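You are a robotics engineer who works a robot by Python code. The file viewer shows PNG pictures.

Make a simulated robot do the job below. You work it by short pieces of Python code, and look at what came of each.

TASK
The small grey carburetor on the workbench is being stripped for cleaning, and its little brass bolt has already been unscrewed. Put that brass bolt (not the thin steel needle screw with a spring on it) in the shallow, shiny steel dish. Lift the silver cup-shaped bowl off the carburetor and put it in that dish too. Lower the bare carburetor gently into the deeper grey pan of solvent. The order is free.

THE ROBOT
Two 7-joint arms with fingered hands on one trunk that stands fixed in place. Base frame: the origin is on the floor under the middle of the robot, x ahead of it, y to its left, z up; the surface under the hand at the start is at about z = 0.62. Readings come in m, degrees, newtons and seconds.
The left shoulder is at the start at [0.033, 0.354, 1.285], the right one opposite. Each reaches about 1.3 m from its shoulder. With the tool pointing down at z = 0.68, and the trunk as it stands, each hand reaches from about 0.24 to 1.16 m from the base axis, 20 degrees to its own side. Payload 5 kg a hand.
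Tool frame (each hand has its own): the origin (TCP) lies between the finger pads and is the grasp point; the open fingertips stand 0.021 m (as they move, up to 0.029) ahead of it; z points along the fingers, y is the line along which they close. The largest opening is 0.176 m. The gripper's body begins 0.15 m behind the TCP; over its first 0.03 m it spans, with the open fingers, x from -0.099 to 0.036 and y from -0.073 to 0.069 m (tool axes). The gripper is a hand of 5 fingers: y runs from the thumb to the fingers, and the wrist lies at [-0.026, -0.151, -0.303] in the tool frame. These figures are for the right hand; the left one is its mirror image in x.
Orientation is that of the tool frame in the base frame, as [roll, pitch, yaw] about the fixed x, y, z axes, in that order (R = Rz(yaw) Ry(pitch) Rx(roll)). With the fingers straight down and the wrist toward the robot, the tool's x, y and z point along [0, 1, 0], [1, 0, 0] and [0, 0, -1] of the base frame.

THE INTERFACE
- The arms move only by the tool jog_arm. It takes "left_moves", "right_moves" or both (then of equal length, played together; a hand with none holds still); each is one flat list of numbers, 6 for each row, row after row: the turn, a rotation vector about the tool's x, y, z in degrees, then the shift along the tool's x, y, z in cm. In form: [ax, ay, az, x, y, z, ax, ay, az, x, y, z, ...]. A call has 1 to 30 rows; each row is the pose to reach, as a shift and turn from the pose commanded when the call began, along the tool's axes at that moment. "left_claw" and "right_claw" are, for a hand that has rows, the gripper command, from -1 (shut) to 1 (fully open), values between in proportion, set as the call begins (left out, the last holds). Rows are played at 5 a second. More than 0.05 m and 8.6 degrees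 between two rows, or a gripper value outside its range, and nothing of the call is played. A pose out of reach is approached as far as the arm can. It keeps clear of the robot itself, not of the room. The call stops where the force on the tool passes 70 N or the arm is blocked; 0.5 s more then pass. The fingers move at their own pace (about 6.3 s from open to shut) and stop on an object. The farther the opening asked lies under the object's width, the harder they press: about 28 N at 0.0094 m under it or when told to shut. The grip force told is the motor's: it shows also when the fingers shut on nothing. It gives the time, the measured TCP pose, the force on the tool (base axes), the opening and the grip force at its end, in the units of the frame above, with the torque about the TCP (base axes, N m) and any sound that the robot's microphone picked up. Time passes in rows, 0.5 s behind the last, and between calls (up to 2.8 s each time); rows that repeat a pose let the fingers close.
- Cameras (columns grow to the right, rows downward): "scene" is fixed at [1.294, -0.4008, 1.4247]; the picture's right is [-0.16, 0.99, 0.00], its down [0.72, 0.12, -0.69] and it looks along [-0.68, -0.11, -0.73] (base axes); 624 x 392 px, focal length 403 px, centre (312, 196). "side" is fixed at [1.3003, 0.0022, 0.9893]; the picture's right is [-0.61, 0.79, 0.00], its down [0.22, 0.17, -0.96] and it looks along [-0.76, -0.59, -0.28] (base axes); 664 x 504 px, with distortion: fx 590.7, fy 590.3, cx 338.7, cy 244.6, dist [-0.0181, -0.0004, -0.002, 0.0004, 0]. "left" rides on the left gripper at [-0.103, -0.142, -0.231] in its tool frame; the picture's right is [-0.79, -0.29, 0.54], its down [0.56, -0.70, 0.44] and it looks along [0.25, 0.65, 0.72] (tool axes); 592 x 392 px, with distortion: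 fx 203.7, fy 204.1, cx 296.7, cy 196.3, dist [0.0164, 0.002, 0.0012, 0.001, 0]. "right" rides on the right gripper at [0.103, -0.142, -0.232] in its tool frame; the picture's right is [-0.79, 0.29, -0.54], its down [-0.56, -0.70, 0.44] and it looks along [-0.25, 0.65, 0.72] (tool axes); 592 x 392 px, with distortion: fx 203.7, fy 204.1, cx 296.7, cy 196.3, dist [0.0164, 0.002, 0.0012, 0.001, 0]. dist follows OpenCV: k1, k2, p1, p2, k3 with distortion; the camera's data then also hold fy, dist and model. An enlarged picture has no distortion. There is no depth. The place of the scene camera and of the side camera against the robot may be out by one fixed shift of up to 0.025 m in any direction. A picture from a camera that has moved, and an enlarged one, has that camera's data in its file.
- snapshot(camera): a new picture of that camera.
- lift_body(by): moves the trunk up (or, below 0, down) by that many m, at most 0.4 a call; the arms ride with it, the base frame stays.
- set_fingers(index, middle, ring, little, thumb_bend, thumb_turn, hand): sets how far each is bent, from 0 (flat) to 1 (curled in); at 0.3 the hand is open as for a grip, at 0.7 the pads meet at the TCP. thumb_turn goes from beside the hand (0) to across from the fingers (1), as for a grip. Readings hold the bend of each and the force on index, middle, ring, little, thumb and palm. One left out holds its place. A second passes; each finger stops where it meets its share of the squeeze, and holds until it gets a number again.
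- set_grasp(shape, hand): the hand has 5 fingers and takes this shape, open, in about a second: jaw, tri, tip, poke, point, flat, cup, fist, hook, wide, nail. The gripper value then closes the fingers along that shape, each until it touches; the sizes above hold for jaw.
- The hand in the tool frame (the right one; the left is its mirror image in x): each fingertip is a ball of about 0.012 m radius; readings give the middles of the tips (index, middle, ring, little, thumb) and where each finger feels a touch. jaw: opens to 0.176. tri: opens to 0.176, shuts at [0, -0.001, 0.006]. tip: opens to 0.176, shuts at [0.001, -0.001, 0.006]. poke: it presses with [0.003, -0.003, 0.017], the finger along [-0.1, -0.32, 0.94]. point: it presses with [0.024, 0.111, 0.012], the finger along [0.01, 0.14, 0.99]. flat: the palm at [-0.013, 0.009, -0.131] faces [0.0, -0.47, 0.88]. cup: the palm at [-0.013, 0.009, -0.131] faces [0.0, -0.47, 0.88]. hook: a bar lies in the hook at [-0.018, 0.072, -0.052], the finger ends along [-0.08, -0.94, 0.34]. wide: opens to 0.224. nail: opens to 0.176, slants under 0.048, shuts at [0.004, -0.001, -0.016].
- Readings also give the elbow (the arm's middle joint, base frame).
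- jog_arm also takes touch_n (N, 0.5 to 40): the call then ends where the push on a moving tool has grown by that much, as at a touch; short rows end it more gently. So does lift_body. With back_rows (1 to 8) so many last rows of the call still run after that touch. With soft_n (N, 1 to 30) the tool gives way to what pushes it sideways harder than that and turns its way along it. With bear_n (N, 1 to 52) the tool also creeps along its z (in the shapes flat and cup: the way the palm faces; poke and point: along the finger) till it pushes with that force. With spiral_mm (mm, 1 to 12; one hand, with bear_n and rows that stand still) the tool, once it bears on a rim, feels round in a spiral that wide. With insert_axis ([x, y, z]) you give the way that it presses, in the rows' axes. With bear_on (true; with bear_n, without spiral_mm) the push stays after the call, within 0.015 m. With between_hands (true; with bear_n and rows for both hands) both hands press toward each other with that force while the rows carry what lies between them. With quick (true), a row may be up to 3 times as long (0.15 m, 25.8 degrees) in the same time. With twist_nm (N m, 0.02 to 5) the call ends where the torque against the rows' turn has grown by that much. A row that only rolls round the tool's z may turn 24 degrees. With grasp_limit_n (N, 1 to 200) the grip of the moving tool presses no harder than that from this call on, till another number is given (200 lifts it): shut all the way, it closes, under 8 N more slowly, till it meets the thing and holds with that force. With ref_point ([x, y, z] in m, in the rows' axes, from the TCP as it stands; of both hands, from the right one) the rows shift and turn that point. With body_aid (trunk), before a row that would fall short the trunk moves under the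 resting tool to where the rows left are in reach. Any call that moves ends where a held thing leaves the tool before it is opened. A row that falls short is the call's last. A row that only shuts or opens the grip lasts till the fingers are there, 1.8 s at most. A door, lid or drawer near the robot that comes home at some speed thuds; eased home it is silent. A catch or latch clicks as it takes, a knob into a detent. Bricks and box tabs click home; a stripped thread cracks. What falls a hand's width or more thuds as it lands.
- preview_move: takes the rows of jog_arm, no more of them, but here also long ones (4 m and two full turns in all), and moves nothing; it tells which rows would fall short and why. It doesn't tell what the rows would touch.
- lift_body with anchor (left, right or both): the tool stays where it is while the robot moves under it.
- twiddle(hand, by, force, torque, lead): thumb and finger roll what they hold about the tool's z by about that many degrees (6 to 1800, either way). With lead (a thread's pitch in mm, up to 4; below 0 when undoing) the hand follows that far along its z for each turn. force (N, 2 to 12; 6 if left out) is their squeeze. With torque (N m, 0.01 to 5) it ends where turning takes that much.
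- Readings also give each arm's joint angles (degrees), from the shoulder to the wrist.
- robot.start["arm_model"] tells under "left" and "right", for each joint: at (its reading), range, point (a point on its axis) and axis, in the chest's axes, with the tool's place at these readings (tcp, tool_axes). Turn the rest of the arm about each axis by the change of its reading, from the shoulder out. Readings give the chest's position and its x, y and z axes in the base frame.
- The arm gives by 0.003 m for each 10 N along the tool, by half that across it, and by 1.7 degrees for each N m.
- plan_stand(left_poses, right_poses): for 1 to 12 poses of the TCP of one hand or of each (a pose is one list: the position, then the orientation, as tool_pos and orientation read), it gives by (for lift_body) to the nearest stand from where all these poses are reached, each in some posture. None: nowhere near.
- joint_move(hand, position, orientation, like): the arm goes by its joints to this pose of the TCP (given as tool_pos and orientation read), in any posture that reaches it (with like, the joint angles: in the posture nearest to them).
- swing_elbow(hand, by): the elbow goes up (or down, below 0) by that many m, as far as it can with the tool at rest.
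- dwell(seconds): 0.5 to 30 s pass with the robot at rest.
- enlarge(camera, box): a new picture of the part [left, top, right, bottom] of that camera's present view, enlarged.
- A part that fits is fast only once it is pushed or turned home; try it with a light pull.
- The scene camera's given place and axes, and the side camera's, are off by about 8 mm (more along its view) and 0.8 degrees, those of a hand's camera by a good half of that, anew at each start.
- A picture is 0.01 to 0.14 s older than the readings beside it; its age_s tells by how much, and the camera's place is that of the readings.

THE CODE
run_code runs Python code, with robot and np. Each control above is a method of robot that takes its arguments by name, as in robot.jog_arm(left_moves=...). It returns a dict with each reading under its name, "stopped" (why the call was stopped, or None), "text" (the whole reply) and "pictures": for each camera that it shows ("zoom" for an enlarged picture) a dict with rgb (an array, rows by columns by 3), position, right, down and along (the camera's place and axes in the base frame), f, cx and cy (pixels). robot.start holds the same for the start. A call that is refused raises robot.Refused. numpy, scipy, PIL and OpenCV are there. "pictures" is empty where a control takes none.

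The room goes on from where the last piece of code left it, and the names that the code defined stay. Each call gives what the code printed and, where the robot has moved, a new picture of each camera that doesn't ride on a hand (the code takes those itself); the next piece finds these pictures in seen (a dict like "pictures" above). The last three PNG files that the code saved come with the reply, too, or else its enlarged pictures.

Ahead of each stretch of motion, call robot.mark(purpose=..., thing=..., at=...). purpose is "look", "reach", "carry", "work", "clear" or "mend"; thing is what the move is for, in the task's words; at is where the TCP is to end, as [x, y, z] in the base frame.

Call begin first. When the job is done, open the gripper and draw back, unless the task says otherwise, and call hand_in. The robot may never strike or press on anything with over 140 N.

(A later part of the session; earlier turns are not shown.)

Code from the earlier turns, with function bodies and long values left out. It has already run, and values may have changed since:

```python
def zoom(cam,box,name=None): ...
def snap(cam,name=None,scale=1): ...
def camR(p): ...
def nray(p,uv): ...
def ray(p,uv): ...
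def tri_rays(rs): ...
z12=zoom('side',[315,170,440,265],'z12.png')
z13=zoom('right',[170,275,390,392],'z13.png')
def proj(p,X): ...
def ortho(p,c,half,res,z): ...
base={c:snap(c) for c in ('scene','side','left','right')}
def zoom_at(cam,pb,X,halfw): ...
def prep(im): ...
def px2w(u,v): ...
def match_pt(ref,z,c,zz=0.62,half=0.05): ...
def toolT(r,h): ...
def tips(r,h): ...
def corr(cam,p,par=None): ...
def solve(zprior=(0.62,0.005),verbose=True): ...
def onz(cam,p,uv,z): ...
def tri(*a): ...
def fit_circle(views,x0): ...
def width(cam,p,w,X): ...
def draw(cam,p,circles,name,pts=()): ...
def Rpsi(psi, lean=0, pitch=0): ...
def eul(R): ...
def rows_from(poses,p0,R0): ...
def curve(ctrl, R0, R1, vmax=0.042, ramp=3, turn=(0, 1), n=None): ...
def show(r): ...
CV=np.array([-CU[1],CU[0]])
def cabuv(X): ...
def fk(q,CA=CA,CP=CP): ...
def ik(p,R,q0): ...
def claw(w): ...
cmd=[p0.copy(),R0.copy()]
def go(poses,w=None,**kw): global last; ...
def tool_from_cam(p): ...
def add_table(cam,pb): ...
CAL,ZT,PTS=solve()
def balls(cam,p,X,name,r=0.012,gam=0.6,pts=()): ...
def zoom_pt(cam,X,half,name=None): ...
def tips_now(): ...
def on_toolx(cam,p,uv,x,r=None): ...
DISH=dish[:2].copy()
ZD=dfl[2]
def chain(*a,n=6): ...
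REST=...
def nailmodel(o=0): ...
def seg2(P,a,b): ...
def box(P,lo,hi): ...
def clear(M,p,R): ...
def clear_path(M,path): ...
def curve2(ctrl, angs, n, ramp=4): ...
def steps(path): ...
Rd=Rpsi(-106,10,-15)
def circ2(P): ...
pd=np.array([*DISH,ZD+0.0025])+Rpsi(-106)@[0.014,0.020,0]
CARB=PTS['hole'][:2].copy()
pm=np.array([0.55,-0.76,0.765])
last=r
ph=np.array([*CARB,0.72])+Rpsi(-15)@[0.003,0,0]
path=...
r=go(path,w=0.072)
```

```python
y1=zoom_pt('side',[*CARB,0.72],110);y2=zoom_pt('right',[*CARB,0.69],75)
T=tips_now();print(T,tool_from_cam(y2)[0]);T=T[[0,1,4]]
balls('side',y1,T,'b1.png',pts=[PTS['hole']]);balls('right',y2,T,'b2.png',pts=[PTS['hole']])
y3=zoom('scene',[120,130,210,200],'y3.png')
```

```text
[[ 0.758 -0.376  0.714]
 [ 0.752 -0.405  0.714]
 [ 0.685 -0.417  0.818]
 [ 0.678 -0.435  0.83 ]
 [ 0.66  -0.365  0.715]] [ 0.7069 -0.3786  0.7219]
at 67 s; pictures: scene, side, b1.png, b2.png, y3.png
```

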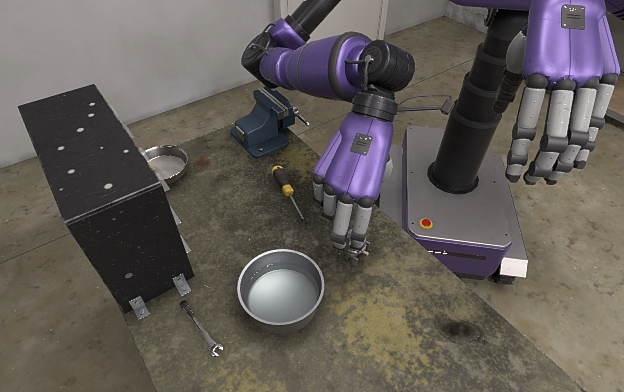

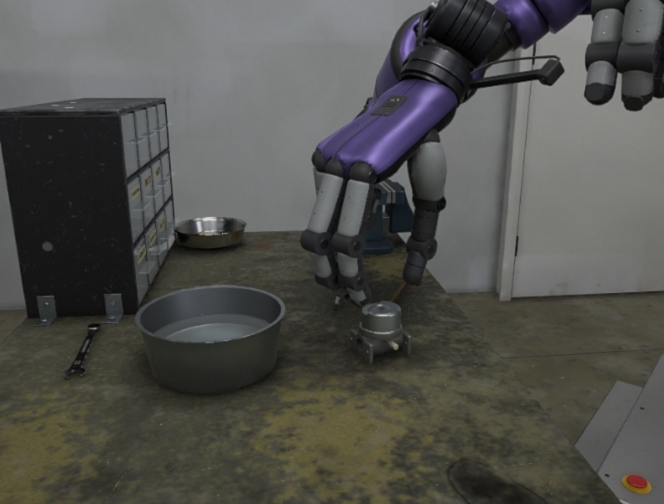

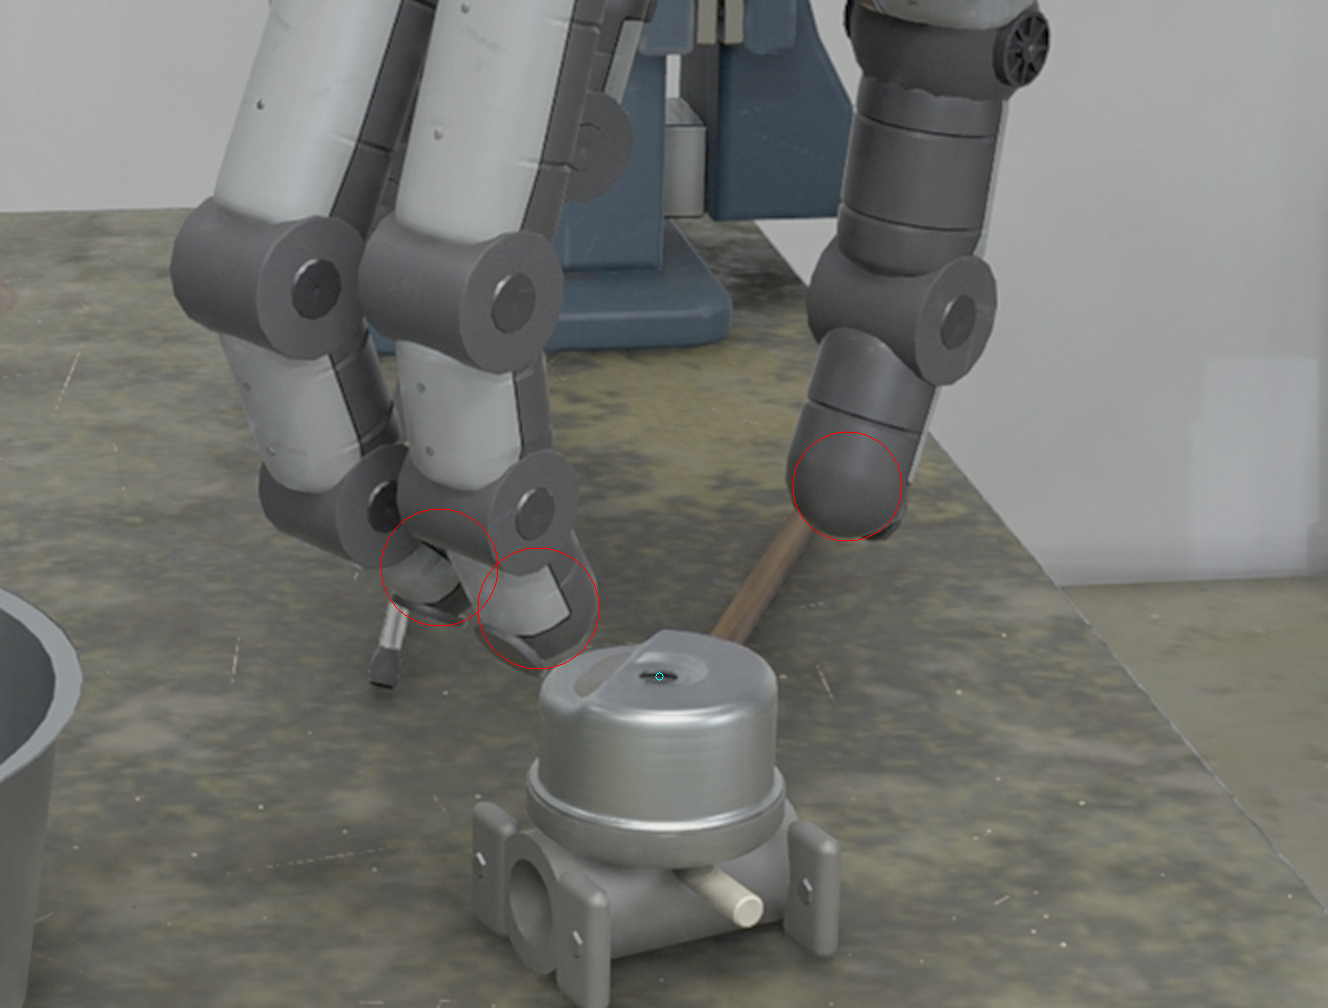

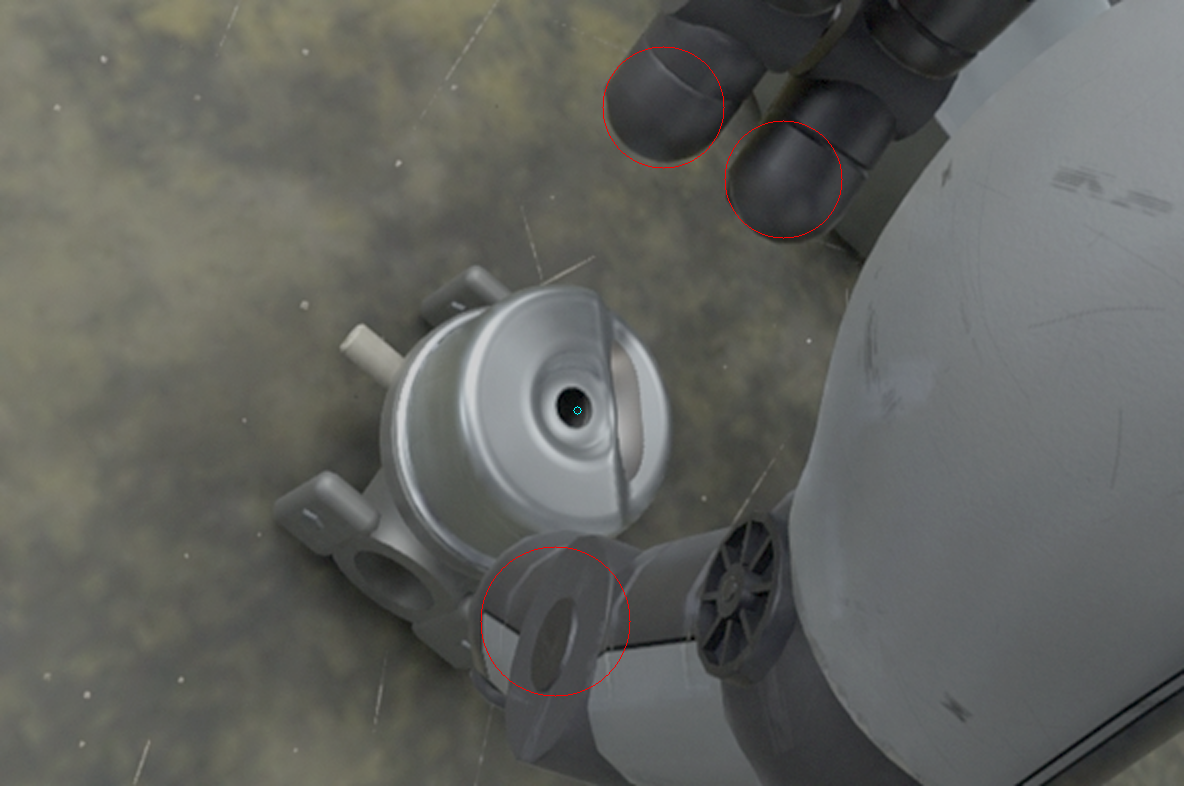

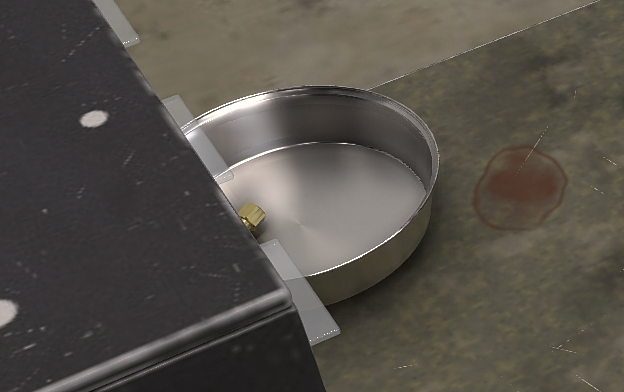

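```python
y4=zoom('scene',[215,20,335,150],'y4.png')
print(tri(('scene',base['scene'],(288,109)),('side',z12,(419,114)),('right',z13,(201,174))))
q=np.array(last['right_joint angles']);p_,R_,_=fk(q)
q2,e=ik(p_-[0,0,0.045],R_,q);print(fk(q)[2][3:6],fk(q2)[2][3:6])
print('bolt head',onz('scene',y3,(253,216),ZD+0.006), Rpsi(-106).T@(onz('scene',y3,(253,216),ZD+0.006)-[*DISH,ZD]))
for n,uv,x in(('DIP',(267,256),0.028),('PIP',(257,151),0.031),('thIP',(479,160),0.016),('thMCP',(511,23),0.02)):print(n,on_toolx('side',y1,uv,x))
```

```text
(array([ 0.3252, -0.6151,  0.748 ]), array([3. , 3.2, 5.7]))
[[ 0.247  -0.6783  0.8624]
 [ 0.3608 -0.5869  0.9048]
 [ 0.5408 -0.3657  1.0347]] [[ 0.229  -0.6775  0.851 ]
 [ 0.3471 -0.5868  0.8811]
 [ 0.5408 -0.3657  0.9897]]
bolt head [ 0.5185 -0.9627  0.638 ] [ 0.0101  0.0198 -0.006 ]
DIP [ 0.028   0.0585 -0.0182]
PIP [ 0.031   0.0664 -0.0618]
thIP [ 0.016  -0.0659 -0.0309]
thMCP [ 0.02   -0.0767 -0.0893]
at 67 s; pictures: y4.png
```

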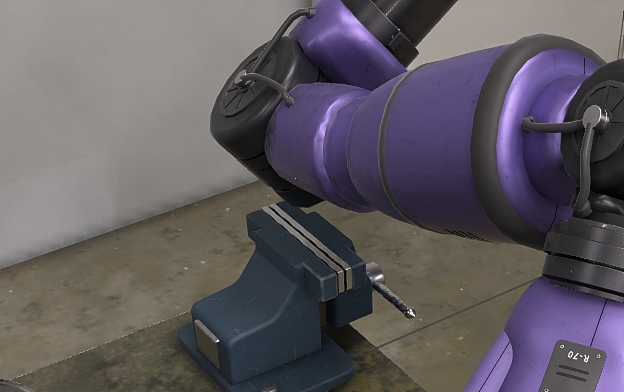

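```python
Rg=Rpsi(-15)
pg=np.array([*CARB,0.6782])+Rg@[0,0.0008,0]-np.array([0.0005,0,0.001])
robot.mark(purpose='reach',thing='silver cup-shaped bowl',at=[float(a) for a in pg])
r=robot.swing_elbow(hand='right',by=0.07);last=r;print(r['stopped'],r['right_elbow'],r['right_tool_pos'],r['right_orientation'])
assert r['right_elbow'][2]>0.89
r=go(curve([cmd[0],pg+[0,0,0.03],pg],cmd[1],Rg,n=9,ramp=2),touch_n=4);show(r);print(pg)
T=tips(r,'right')[[0,1,4]];print(T,np.linalg.norm(T[:,:2]-CARB,axis=1))
y1=zoom_pt('side',[*CARB,0.68],75);y2=zoom_pt('right',[*CARB,0.67],65)
balls('side',y1,T,'b1.png',pts=[PTS['hole']]);balls('right',y2,T,'b2.png',pts=[PTS['hole']])
```

```text
None [0.2674, -0.721, 0.926] [0.7072, -0.3791, 0.7217] [-179.9, 0.2, 75.0]
stopped None
time 70.9
right_tool_pos [0.7092, -0.3812, 0.6792]
right_orientation [-179.7, 0.1, 75.0]
right_wrist_force [0.5, 0.5, -1.0]
right_grip_width 0.0715
right_gripper_force 0.0
right_bend [0.53, 0.53, 0.95, 0.96, 0.54, 1.0]
right_finger forces [0.1, 0.0, 0.1, 0.1, 0.0, 0.0]
right_fingertips [[0.0152, 0.0475, 0.0071], [-0.0146, 0.0488, 0.0067], [-0.0433, -0.0126, -0.0965], [-0.063, -0.0144, -0.1093], [0.0, -0.0504, 0.006]]
right_joint angles [39.5, 50.3, -46.8, 121.6, 24.5, -87.4, 66.9]
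right_elbow [0.2552, -0.7205, 0.9166]
[ 0.707  -0.3814  0.6772]
[[ 0.759  -0.3788  0.6718]
 [ 0.7525 -0.4079  0.6723]
 [ 0.6605 -0.3682  0.6735]] [0.0523 0.053  0.048 ]
at 71 s; pictures: scene, side, b1.png, b2.png
```

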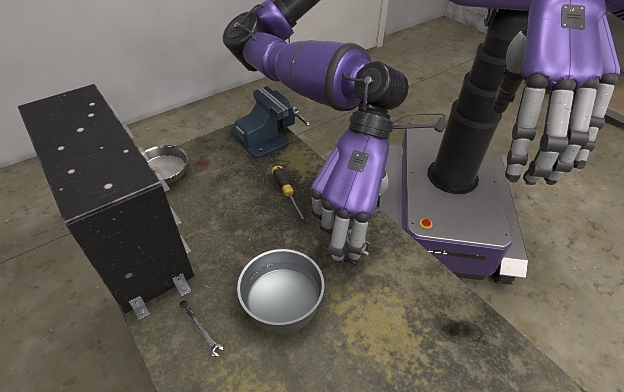

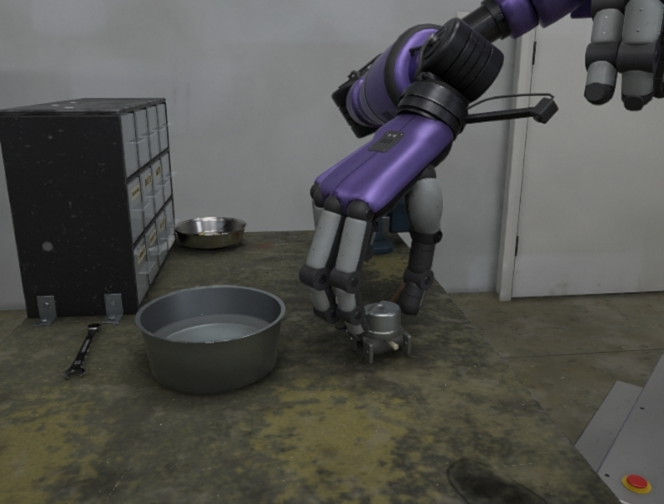

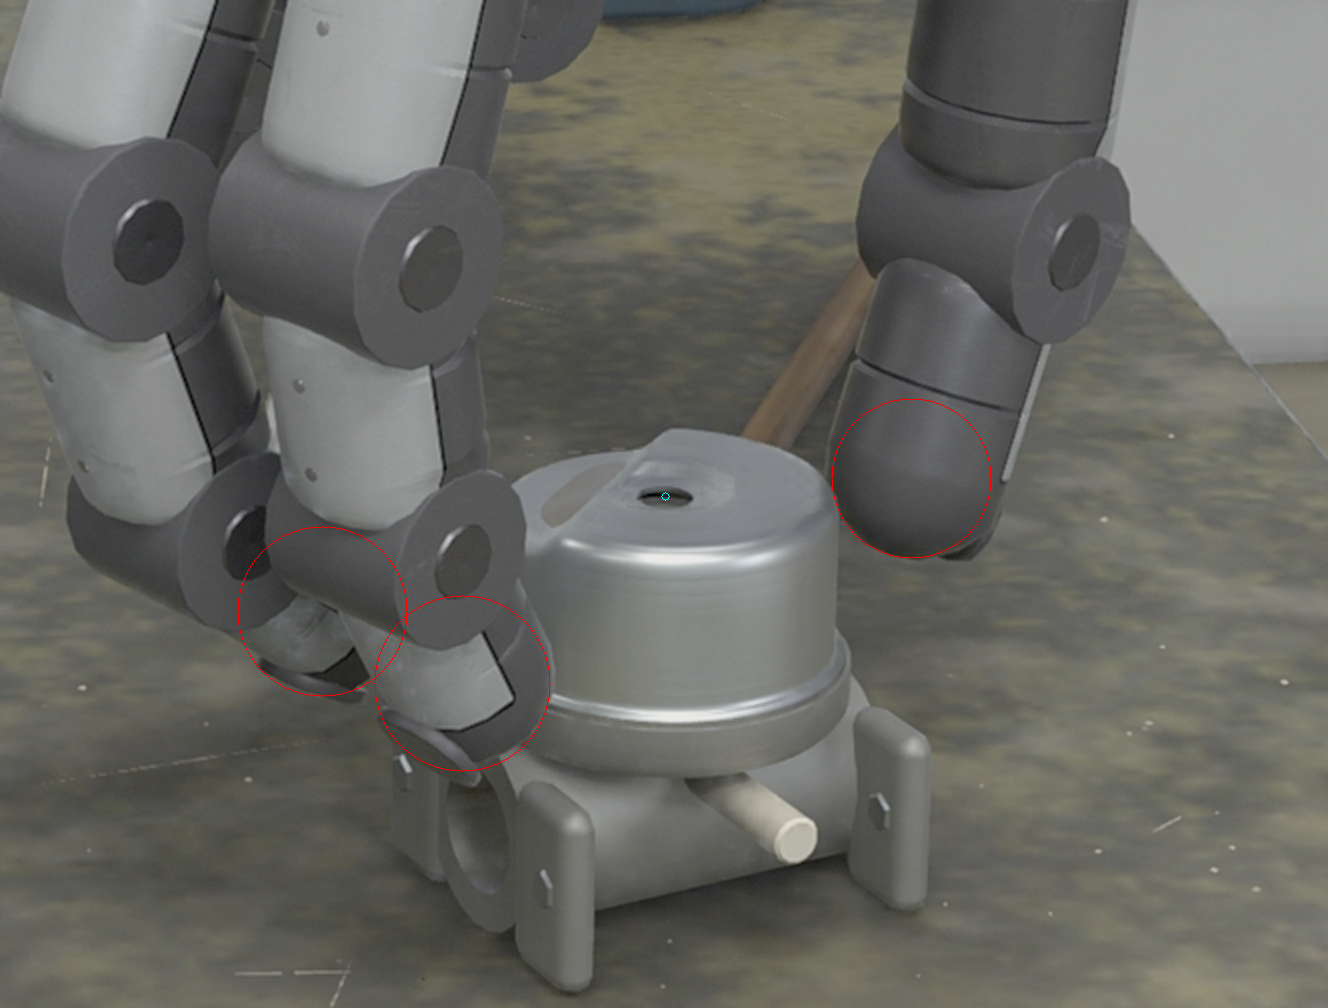

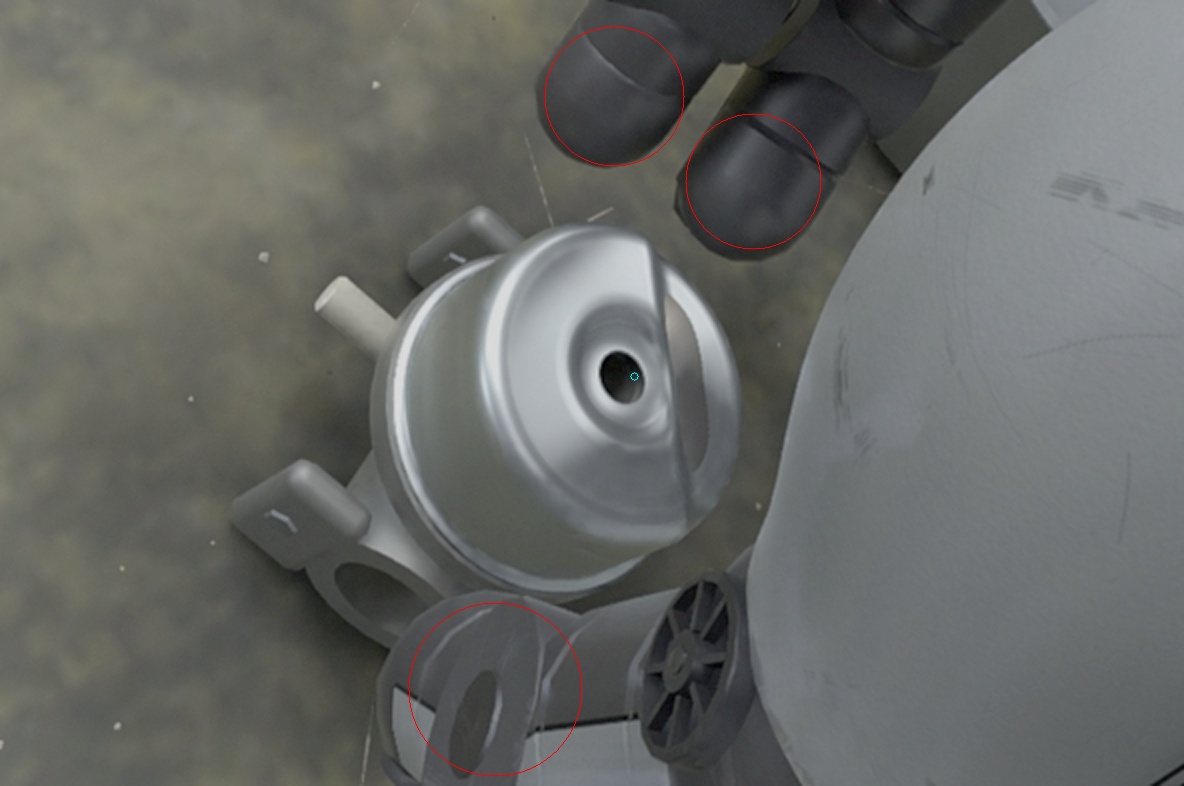

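```python
pg2=cmd[0]+Rg@[0,-0.003,0.001]
r=go([(cmd[0]+(pg2-cmd[0])*min(1,(i+1)/3),Rg) for i in range(9)],w=0,grasp_limit_n=7);show(r);print(r.get('right_touch'))
y1=zoom_pt('side',[*CARB,0.68],75,'y1.png');y2=zoom_pt('right',[*CARB,0.67],65,'y2.png')
```

```text
stopped None
time 73.1
right_tool_pos [0.7034, -0.3788, 0.678]
right_orientation [-179.8, 0.1, 75.0]
right_wrist_force [0.4, 1.4, 0.1]
right_grip_width 0.0419
right_gripper_force 7.6
right_bend [0.6, 0.6, 1.0, 1.0, 0.6, 1.0]
right_finger forces [3.2, 4.5, 0.1, 0.0, 6.9, 0.0]
right_fingertips [[0.0153, 0.0333, 0.0065], [-0.0141, 0.0333, 0.0066], [-0.043, -0.0112, -0.1095], [-0.0646, -0.0111, -0.1204], [-0.0002, -0.035, 0.0048]]
right_joint angles [39.1, 50.3, -46.8, 122.0, 24.1, -87.4, 67.2]
right_elbow [0.253, -0.7208, 0.9107]
[[0.0092, 0.0249, 0.0069], [-0.0112, 0.0246, 0.0074], None, None, [0.0016, -0.0237, 0.0052]]
at 73 s; pictures: scene, side, y1.png, y2.png
```

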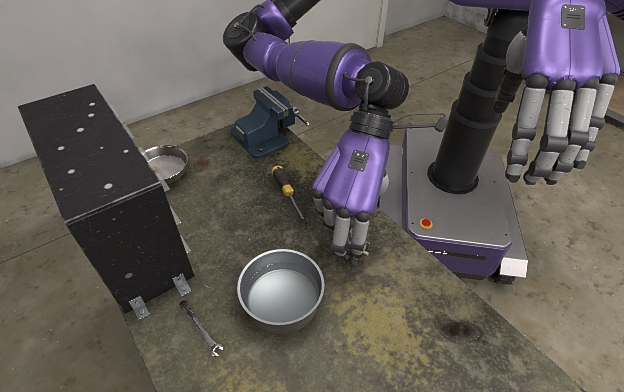

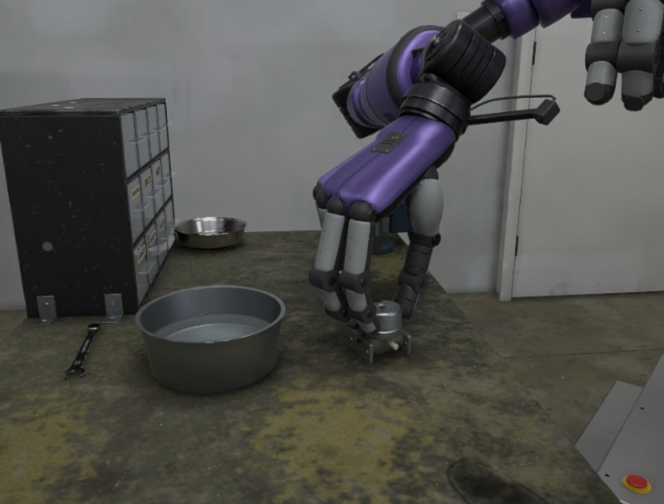

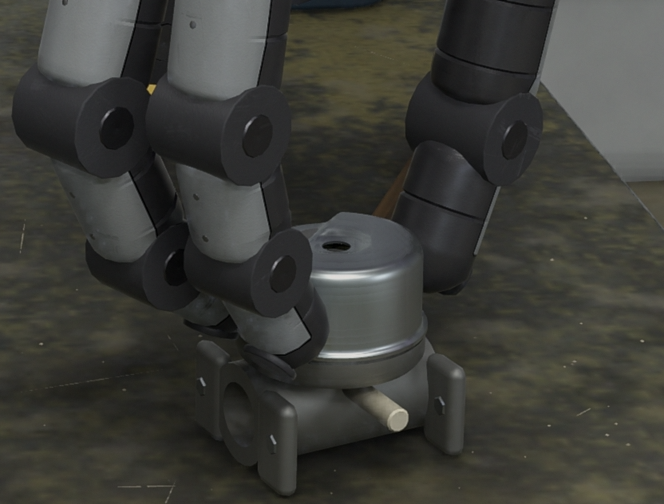

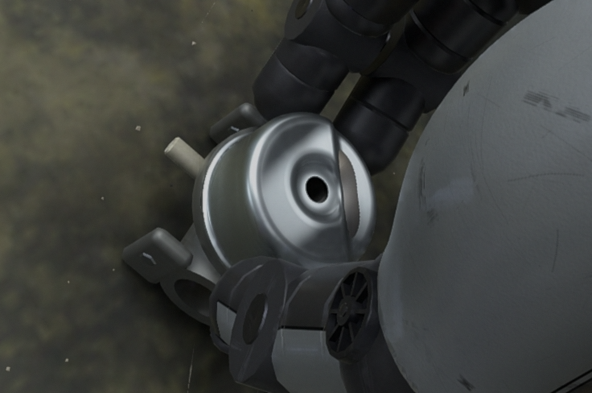

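```python
ZG=cmd[0][2]
pu=cmd[0]+[0,0,0.04]
robot.mark(purpose='carry',thing='silver cup-shaped bowl',at=[float(a) for a in pu])
r=go([(cmd[0]+[0,0,d],Rg) for d in(0.001,0.003,0.006,0.010,0.015,0.02,0.026,0.032,0.037,0.04)]);show(r);print(r.get('right_touch'))
y1=zoom_pt('side',[*CARB,0.68],75,'y1.png');y2=zoom_pt('right',[*CARB,0.68],65,'y2.png')
```

```text
stopped None
time 75.4
right_tool_pos [0.7057, -0.3805, 0.7182]
right_orientation [-179.9, 0.2, 75.0]
right_wrist_force [-0.5, 0.2, -0.2]
right_grip_width 0.0419
right_gripper_force 7.3
right_bend [0.6, 0.61, 1.0, 1.0, 0.6, 1.0]
right_finger forces [3.3, 4.3, 0.0, 0.0, 6.8, 0.1]
right_fingertips [[0.0153, 0.0333, 0.0065], [-0.0141, 0.0333, 0.0066], [-0.0434, -0.0067, -0.1136], [-0.0644, -0.0092, -0.1222], [-0.0002, -0.035, 0.0048]]
right_joint angles [41.4, 50.5, -45.0, 124.0, 27.0, -91.1, 66.3]
right_elbow [0.2659, -0.7217, 0.9249]
[[0.009, 0.0253, 0.0067], [-0.0103, 0.0238, 0.0069], None, None, [0.0007, -0.0243, 0.0044]]
at 75 s; pictures: scene, side, y1.png, y2.png
```

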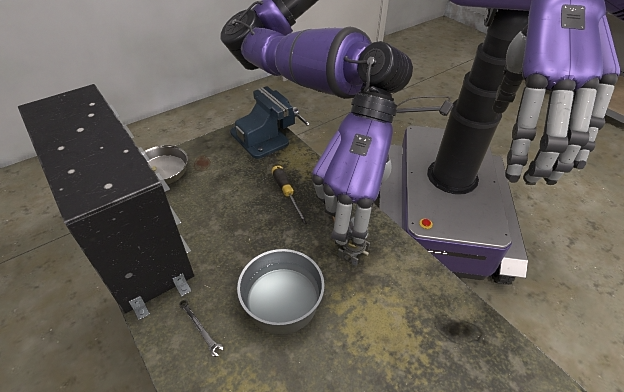

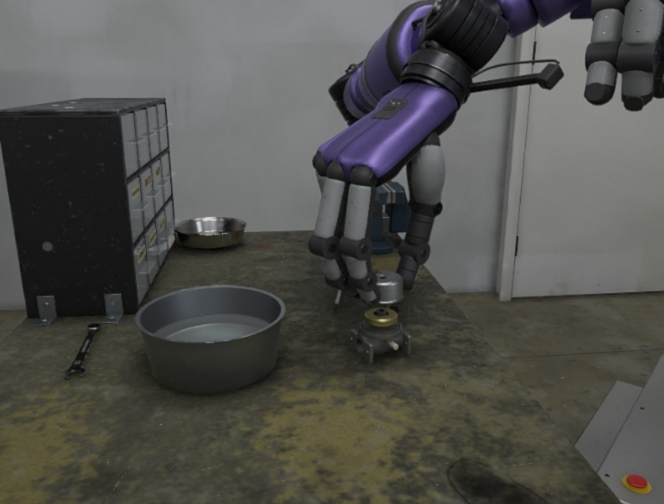

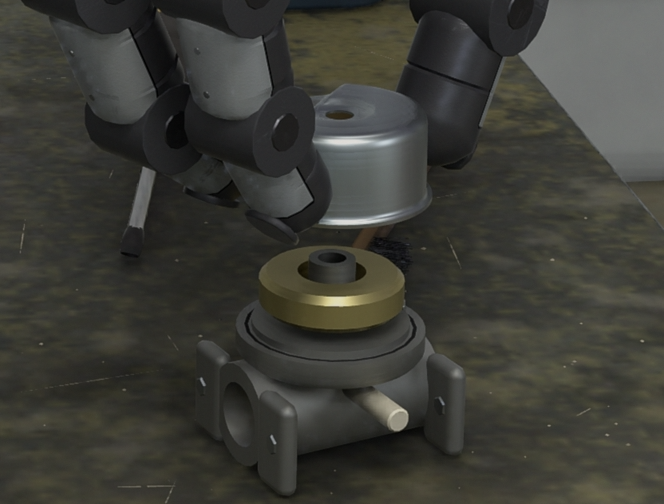

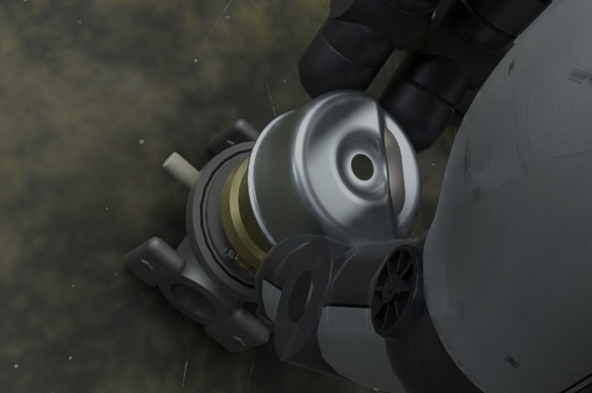

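```python
REST3=np.vstack([chain((-0.015,0.05,-0.13,0.02),(-0.02,-0.08,-0.22,0.045)),REST[12:]])
def trimodel(o=0):
    return np.vstack([chain((x,0.0333+o,0.0065,0.0125),(x,0.047+o*.85,-0.018,0.015),(x,0.058+o*.55,-0.061,0.018),(x,0.05,-0.135,0.022)) for x in(0.0153,-0.0141)]+[chain((0,-0.035-o,0.0048,0.0135),(0,-0.053-o*.85,-0.03,0.018),(0,-0.068-o*.55,-0.089,0.022),(0.01,-0.06,-0.17,0.03)),REST3])
pt,Rt=toolT(last,'right');X,e=tri(('side',y1,(340,114)),('right',y2,(362,167)));print(X,e,Rt.T@(X-pt),Rt.T@(X-cmd[0]))
Rb=Rpsi(-106);boltpts=np.array([np.array([*DISH,0])+Rb@[x,y,0] for x,y in((0.005,0.014),(0.005,0.026),(0.005,0.02),(0.015,0.014),(0.03,0.015))])[:,:2]
for psi in(-85,-92,-100,-106):
    best=[]
    for ox in np.arange(-0.028,-0.011,0.002):
        for oy in np.arange(-0.016,0.003,0.002):
            R=Rpsi(psi);p=np.array([*DISH,ZD+0.0195])+R@[ox,oy,0];c=clear(trimodel(0.006),p,R)
            g=(np.linalg.norm(boltpts-(p+R@[0,0.001,0])[:2],axis=1).min()-0.0272)*1e3
            best.append((min(g,c['dishwall']),round(ox,3),round(oy,3),round(g,1),c))
    print(psi,max(best,key=lambda a:a[0]))
```

```text
[ 0.705  -0.381   0.7222] [0.2 0.2] [-0.0007 -0.0006 -0.004 ] [-0.0001  0.0009 -0.006 ]
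-85 (-1.4, np.float64(-0.02), np.float64(-0.004), np.float64(-0.6), {'cab': 13.7, 'dishwall': -1.4, 'dishfloor': 0.5, 'pan': 317.0, 'vise': 108.2, 'left': 515.7, 'carb': 401.0})
-92 (-0.8, np.float64(-0.02), np.float64(-0.002), np.float64(-0.6), {'cab': 19.3, 'dishwall': -0.8, 'dishfloor': 0.5, 'pan': 313.3, 'vise': 111.7, 'left': 511.4, 'carb': 407.7})
-100 (np.float64(-0.7193751323278409), np.float64(-0.018), np.float64(-0.002), np.float64(-0.7), {'cab': 23.9, 'dishwall': 0.1, 'dishfloor': 0.5, 'pan': 310.6, 'vise': 114.2, 'left': 507.6, 'carb': 407.6})
-106 (0.1, np.float64(-0.018), np.float64(-0.002), np.float64(0.3), {'cab': 20.6, 'dishwall': 0.1, 'dishfloor': 0.5, 'pan': 311.9, 'vise': 114.4, 'left': 506.7, 'carb': 401.1})
at 75 s; pictures: none, as the robot has not moved
```

```python
Rd=Rpsi(-111);pd=np.array([*DISH,ZD+0.0195])+Rd@[-0.0195,-0.001,0]
print(clear(trimodel(0.0045),pd,Rd),(np.linalg.norm(boltpts-pd[:2],axis=1)-0.0272)*1e3)
pa=pd+[*(CV*0.003),0.045]
path=curve2([cmd[0],cmd[0]+[-0.003,-0.01,0.04],[0.60,-0.60,0.765],[0.52,-0.80,0.755],[pa[0],pa[1]+0.015,0.745],pa],[(0,-15,0,0),(0.05,-17,0,0),(0.9,-109,0,0),(1,-111,0,0)],26,ramp=4)
print(steps(path),clear_path(trimodel(),path))
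t=robot.preview_move(right_moves=rows_from(path+[(pd,Rd)],*cmd))['text'];print(t)
assert t.startswith('every')
robot.mark(purpose='carry',thing='silver cup-shaped bowl',at=[float(a) for a in pd])
r=go(path);show(r);print(r.get('right_touch'),pa)
y2=zoom_pt('right',[*DISH,0.66],100,'y2.png');y1=zoom('side',[150,150,280,265],'y1.png');y3=zoom('scene',[120,115,220,200],'y3.png')
```

```text
{'cab': 7.1, 'dishwall': -0.4, 'dishfloor': 0.5, 'pan': 315.8, 'vise': 112.7, 'left': 507.7, 'carb': 398.0} [ 2.3147 10.4273  6.0786 10.9823 25.216 ]
(np.float64(0.029117311475081745), np.float64(6.470950505043514)) {'cab': 28.5, 'dishwall': 25.3, 'dishfloor': 45.5, 'pan': 74.0, 'vise': 47.9, 'left': 19.9, 'carb': 15.7}
every row is in reach
right fingertips at the last pose, as now bent (base frame): [[0.499, -0.969, 0.646], [0.471, -0.958, 0.646], [0.458, -0.91, 0.767], [0.44, -0.901, 0.776], [0.51, -0.9, 0.648]]
stopped None
time 81.6
right_tool_pos [0.4941, -0.9316, 0.6985]
right_orientation [179.9, 0.1, -20.8]
right_wrist_force [0.0, -0.4, -0.5]
right_grip_width 0.0425
right_gripper_force 6.9
right_bend [0.61, 0.6, 1.0, 1.0, 0.6, 1.0]
right_finger forces [2.8, 4.6, 0.1, 0.0, 6.8, 0.0]
right_fingertips [[0.0153, 0.0333, 0.0065], [-0.0141, 0.0333, 0.0066], [-0.0434, -0.0067, -0.1136], [-0.0644, -0.0092, -0.1222], [-0.0011, -0.0354, 0.0053]]
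right_joint angles [5.0, 89.1, -18.9, 103.4, 54.6, -93.4, 129.8]
right_elbow [0.0808, -0.8513, 1.1616]
[[0.0091, 0.0239, 0.0075], [-0.0113, 0.0245, 0.0071], None, None, [0.0004, -0.0238, 0.0055]] [ 0.4943 -0.9308  0.6965]
at 82 s; pictures: scene, side, y2.png, y1.png, y3.png
```

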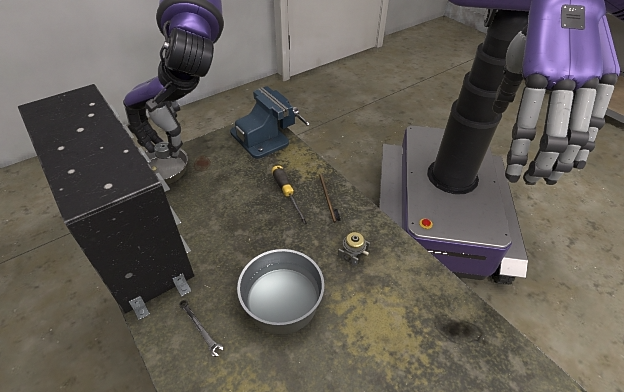

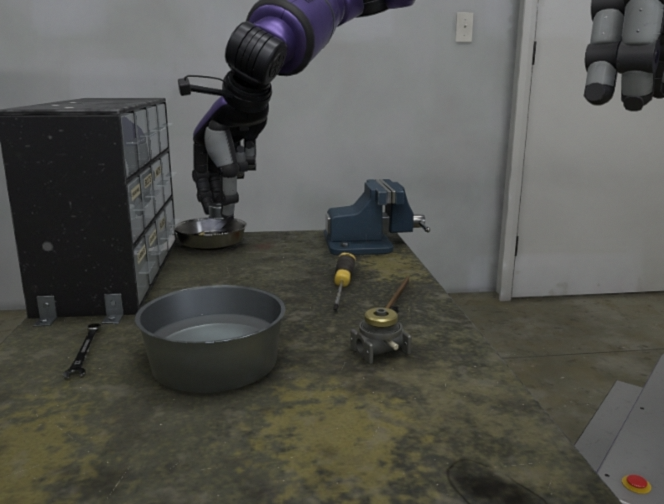

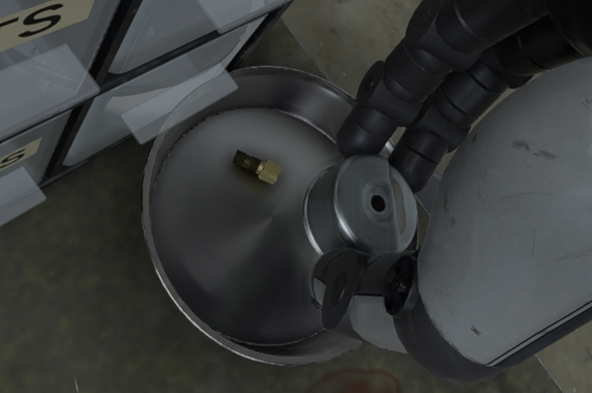

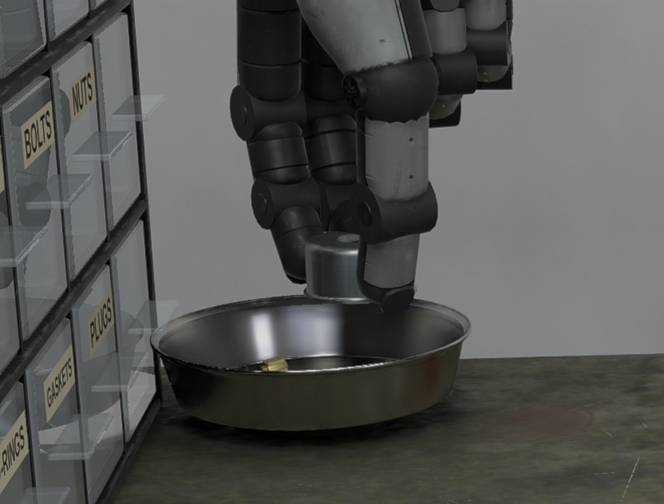

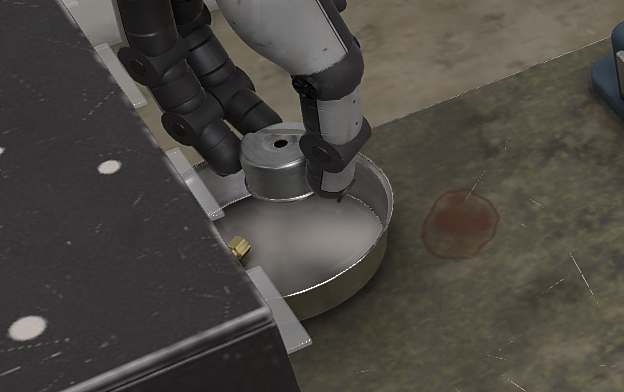

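```python
Xh,e=tri(('scene',y3,(280.5,143.5)),('right',y2,(378,203)));print('bowl hole',Xh,e,cmd[0])
for uv in((281,166),(274,184),(234,157)):
    X=onz('right',y2,uv,ZD+0.006);print(X,np.linalg.norm(X[:2]-(Xh+pd-pa)[:2])-0.0272)
cp=np.array(y2['position']);print(cp,cabuv(cp))
y4=zoom('side',[130,55,230,135],'y4.png');print(proj(corr('side',y4),cp),proj(corr('side',y4),cp-[*(CV*(cabuv(cp)[0,1]-0.017)),0]),width('side',y4,1,cp))
```

```text
bowl hole [ 0.495  -0.9288  0.7051] [0.1 0.1] [ 0.4943 -0.9308  0.6965]
[ 0.5152 -0.9663  0.638 ] 0.012556546640801438
[ 0.5185 -0.9552  0.638 ] 0.005179299220890606
[ 0.5425 -0.9656  0.638 ] 0.029963920428348615
[ 0.6417 -0.8332  0.9285] [[0.1942 0.0641]]
[[362.578  262.3493]] [[182.5467 262.0533]] 0.00026873892764301614
at 82 s; pictures: y4.png
```

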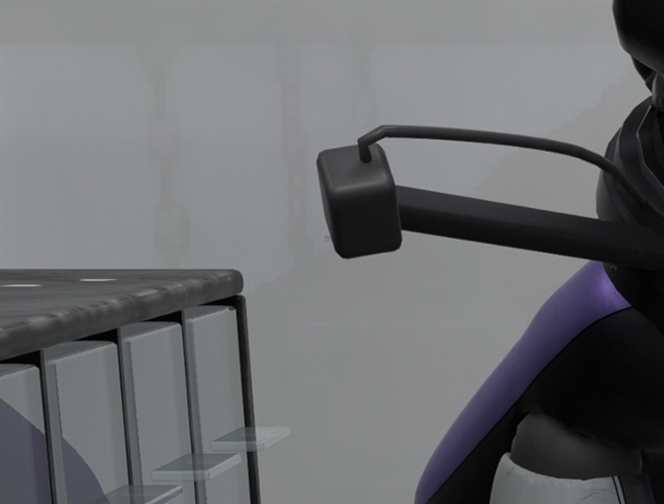

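```python
pd2=pd+[0.0005,-0.0015,0];pd2[2]=cmd[0][2]-0.0515
robot.mark(purpose='carry',thing='silver cup-shaped bowl',at=[float(pd2[0]),float(pd2[1]),0.65])
path=curve([cmd[0],pd2+[0,0,0.035],pd2+[0,0,0.02],pd2],cmd[1],Rd,n=17,ramp=5)
r=go(path,touch_n=2.5);show(r);print(r.get('right_touch'),pd2)
y2=zoom_pt('right',[*DISH,0.65],100,'y2.png');y1=zoom('side',[150,150,280,265],'y1.png');y3=zoom('scene',[120,130,210,200],'y3.png')
```

```text
stopped stopped in row 12 (right hand): the force on the tool changed by as much as was asked; the commanded pose now lies on the row's line, as far along as the tool got
time 84.6
right_tool_pos [0.4975, -0.9337, 0.6652]
right_orientation [179.8, 0.1, -20.7]
right_wrist_force [-0.7, -0.5, 0.5]
right_grip_width 0.0416
right_gripper_force 6.8
right_bend [0.61, 0.61, 1.0, 1.0, 0.61, 1.0]
right_finger forces [2.8, 5.2, 0.0, 0.0, 6.8, 0.0]
right_fingertips [[0.0153, 0.0333, 0.0065], [-0.0141, 0.0333, 0.0066], [-0.0434, -0.0067, -0.1136], [-0.0644, -0.0092, -0.1222], [0.0005, -0.036, 0.005]]
right_joint angles [5.6, 84.5, -19.3, 101.2, 50.2, -93.9, 128.4]
right_elbow [0.08, -0.852, 1.123]
[[0.0083, 0.0243, 0.0074], [-0.0109, 0.0241, 0.0067], None, None, [0.0015, -0.0243, 0.0051]] [ 0.4969 -0.9345  0.645 ]
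at 85 s; pictures: scene, side, y2.png, y1.png, y3.png
```

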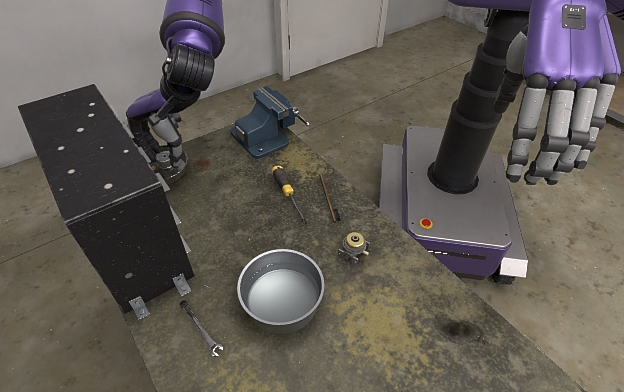

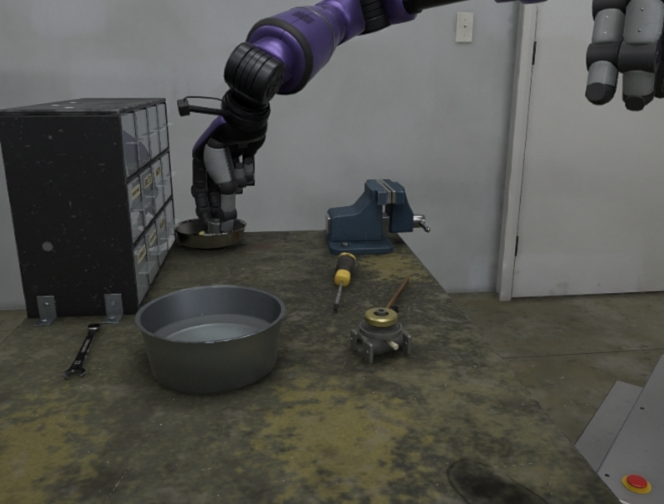

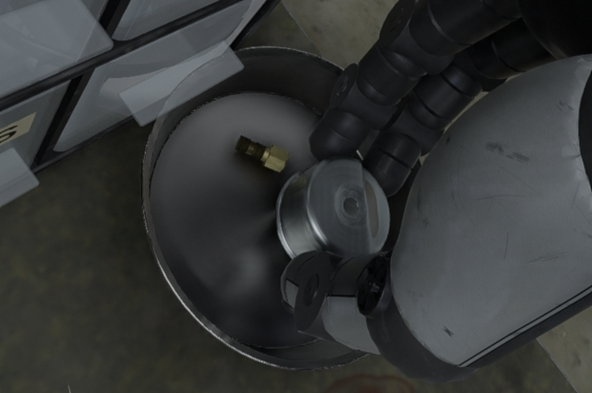

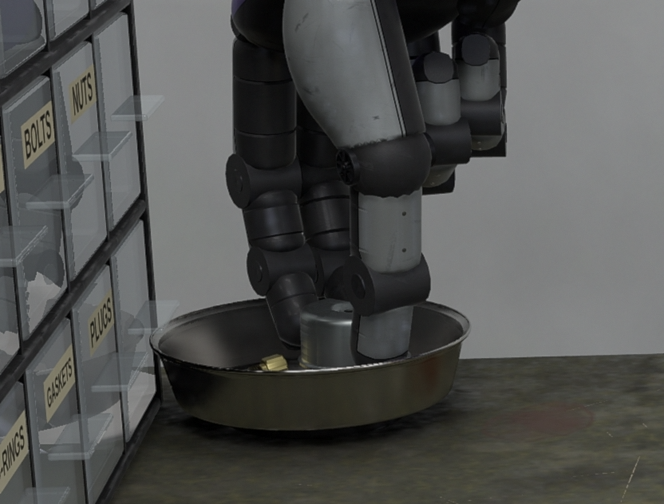

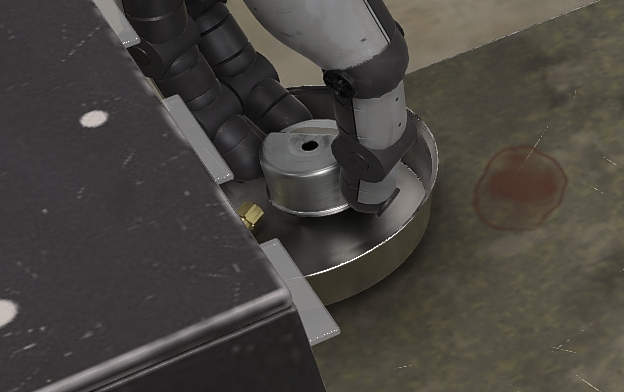

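```python
Xh,e=tri(('scene',y3,(310,146)),('right',y2,(351,206)));print('bowl hole',Xh,e,last['chest position'],last['right_ft_torque'])
gap=Xh[2]-0.024-ZD;print(gap)
cmd[:]=[np.array([pd2[0],pd2[1],0.6645]),Rd]
pe=cmd[0]-[0,0,gap+0.001]
r=go(curve([cmd[0],pe],Rd,Rd,n=9,ramp=2),touch_n=3.5);show(r);print(r.get('right_touch'),pe)
y2=zoom_pt('right',[*DISH,0.65],100,'y2.png');y1=zoom('side',[150,150,280,265],'y1.png');y3=zoom('scene',[120,130,210,200],'y3.png')
```

```text
bowl hole [ 0.4961 -0.934   0.6694] [0.4 0.4] [0.0424, 0.0003, 1.1854] [-0.04, -0.01, -0.03]
0.013418778514075802
stopped stopped in row 4 (right hand): the force on the tool changed by as much as was asked; the commanded pose now lies on the row's line, as far along as the tool got
time 85.9
right_tool_pos [0.4971, -0.9343, 0.6639]
right_orientation [179.7, 0.2, -20.7]
right_wrist_force [-1.1, 0.9, 1.2]
right_grip_width 0.0416
right_gripper_force 7.3
right_bend [0.61, 0.61, 1.0, 1.0, 0.61, 1.0]
right_finger forces [2.8, 5.9, 0.1, 0.1, 6.8, 0.0]
right_fingertips [[0.0153, 0.0333, 0.0065], [-0.0141, 0.0333, 0.0066], [-0.0434, -0.0067, -0.1136], [-0.0644, -0.0092, -0.1222], [0.0005, -0.036, 0.005]]
right_joint angles [5.9, 84.2, -19.3, 101.0, 49.9, -94.3, 128.2]
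right_elbow [0.0796, -0.8507, 1.1219]
[[0.0096, 0.0245, 0.0074], [-0.0107, 0.0246, 0.0069], None, None, [0.0006, -0.0238, 0.0047]] [ 0.4969 -0.9345  0.6501]
at 87 s; pictures: scene, side, y2.png, y1.png, y3.png
```

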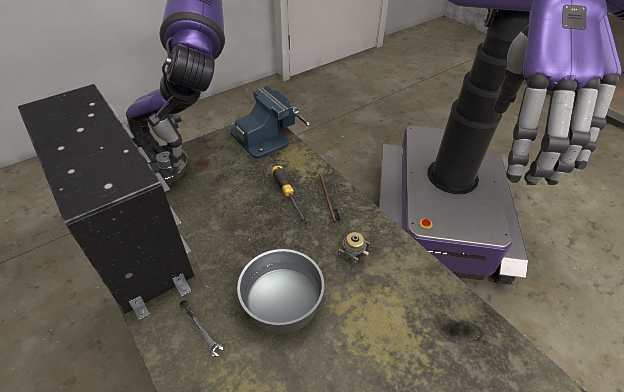

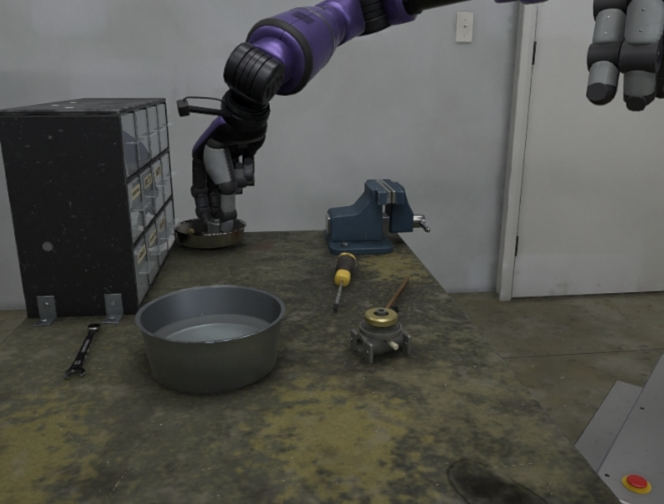

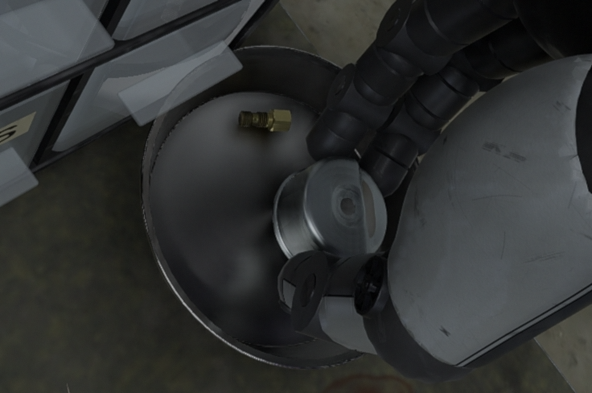

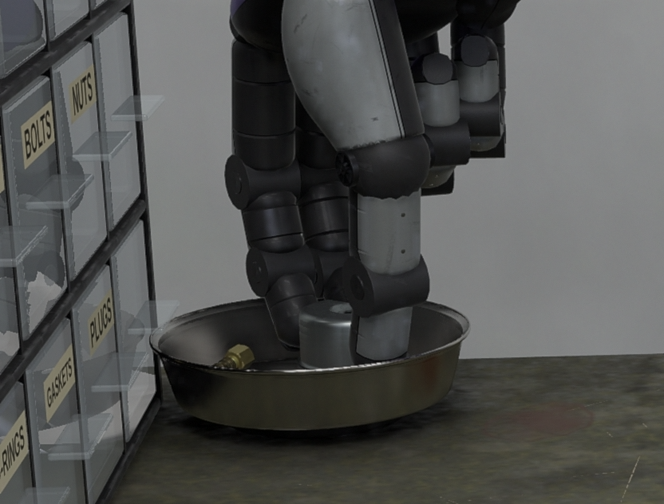

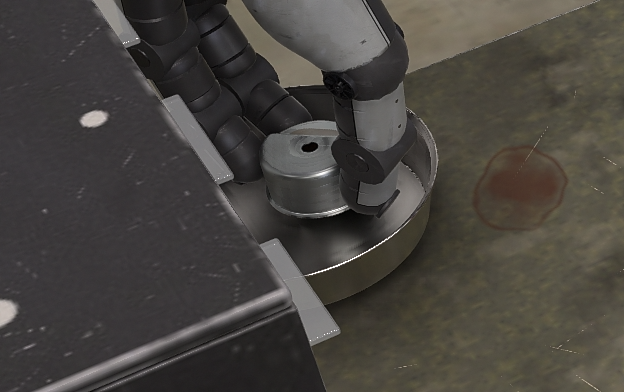

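```python
print(last['text'][last['text'].find('right_tool_pos'):])
y2=zoom_pt('right',[*DISH,0.65],100,'y2.png');y1=zoom('side',[170,200,255,255],'y1.png');y3=zoom('scene',[135,135,195,185],'y3.png')
pt,Rt=toolT(last,'right')
print(clear(trimodel(),pt,Rt),Rd.T@(pt-[*DISH,ZD]))
```

```text
right_tool_pos: [0.4971, -0.9343, 0.6639]
right_orientation: [179.7, 0.2, -20.7]
right_wrist_force: [-1.1, 0.9, 1.2]
right_ft_torque: [-0.08, 0.06, 0.02]
right_grip_width: 0.0416
right_gripper_force: 7.3
right_shape: tri
right_bend: [0.61, 0.61, 1.0, 1.0, 0.61, 1.0]
right_finger forces: [2.8, 5.9, 0.1, 0.1, 6.8, 0.0]
right_fingertips: [[0.0153, 0.0333, 0.0065], [-0.0141, 0.0333, 0.0066], [-0.0434, -0.0067, -0.1136], [-0.0644, -0.0092, -0.1222], [0.0005, -0.036, 0.005]]
right_touch: [[0.0096, 0.0245, 0.0074], [-0.0107, 0.0246, 0.0069], -, -, [0.0006, -0.0238, 0.0047]]
right_joint angles: [5.9, 84.2, -19.3, 101.0, 49.9, -94.3, 128.2]
right_elbow: [0.0796, -0.8507, 1.1219]
right joints allow a turn about the tool's z of: [60.0, -360.0]
trunk travel left (down, up): [-0.343, 0.458]
chest position: [0.0425, 0.0005, 1.1854]
chest axes: [[0.993, 0.0, -0.118], [0.0, 1.0, 0.0], [0.118, 0.0, 0.993]]
stopped in row 4 (right hand): the force on the tool changed by as much as was asked; the commanded pose now lies on the row's line, as far along as the tool got
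{'cab': 8.7, 'dishwall': 8.5, 'dishfloor': 13.0, 'pan': 321.3, 'vise': 117.6, 'left': 507.7, 'carb': 404.2} [-0.0184 -0.     -0.0319]
at 87 s; pictures: y2.png, y1.png, y3.png
```

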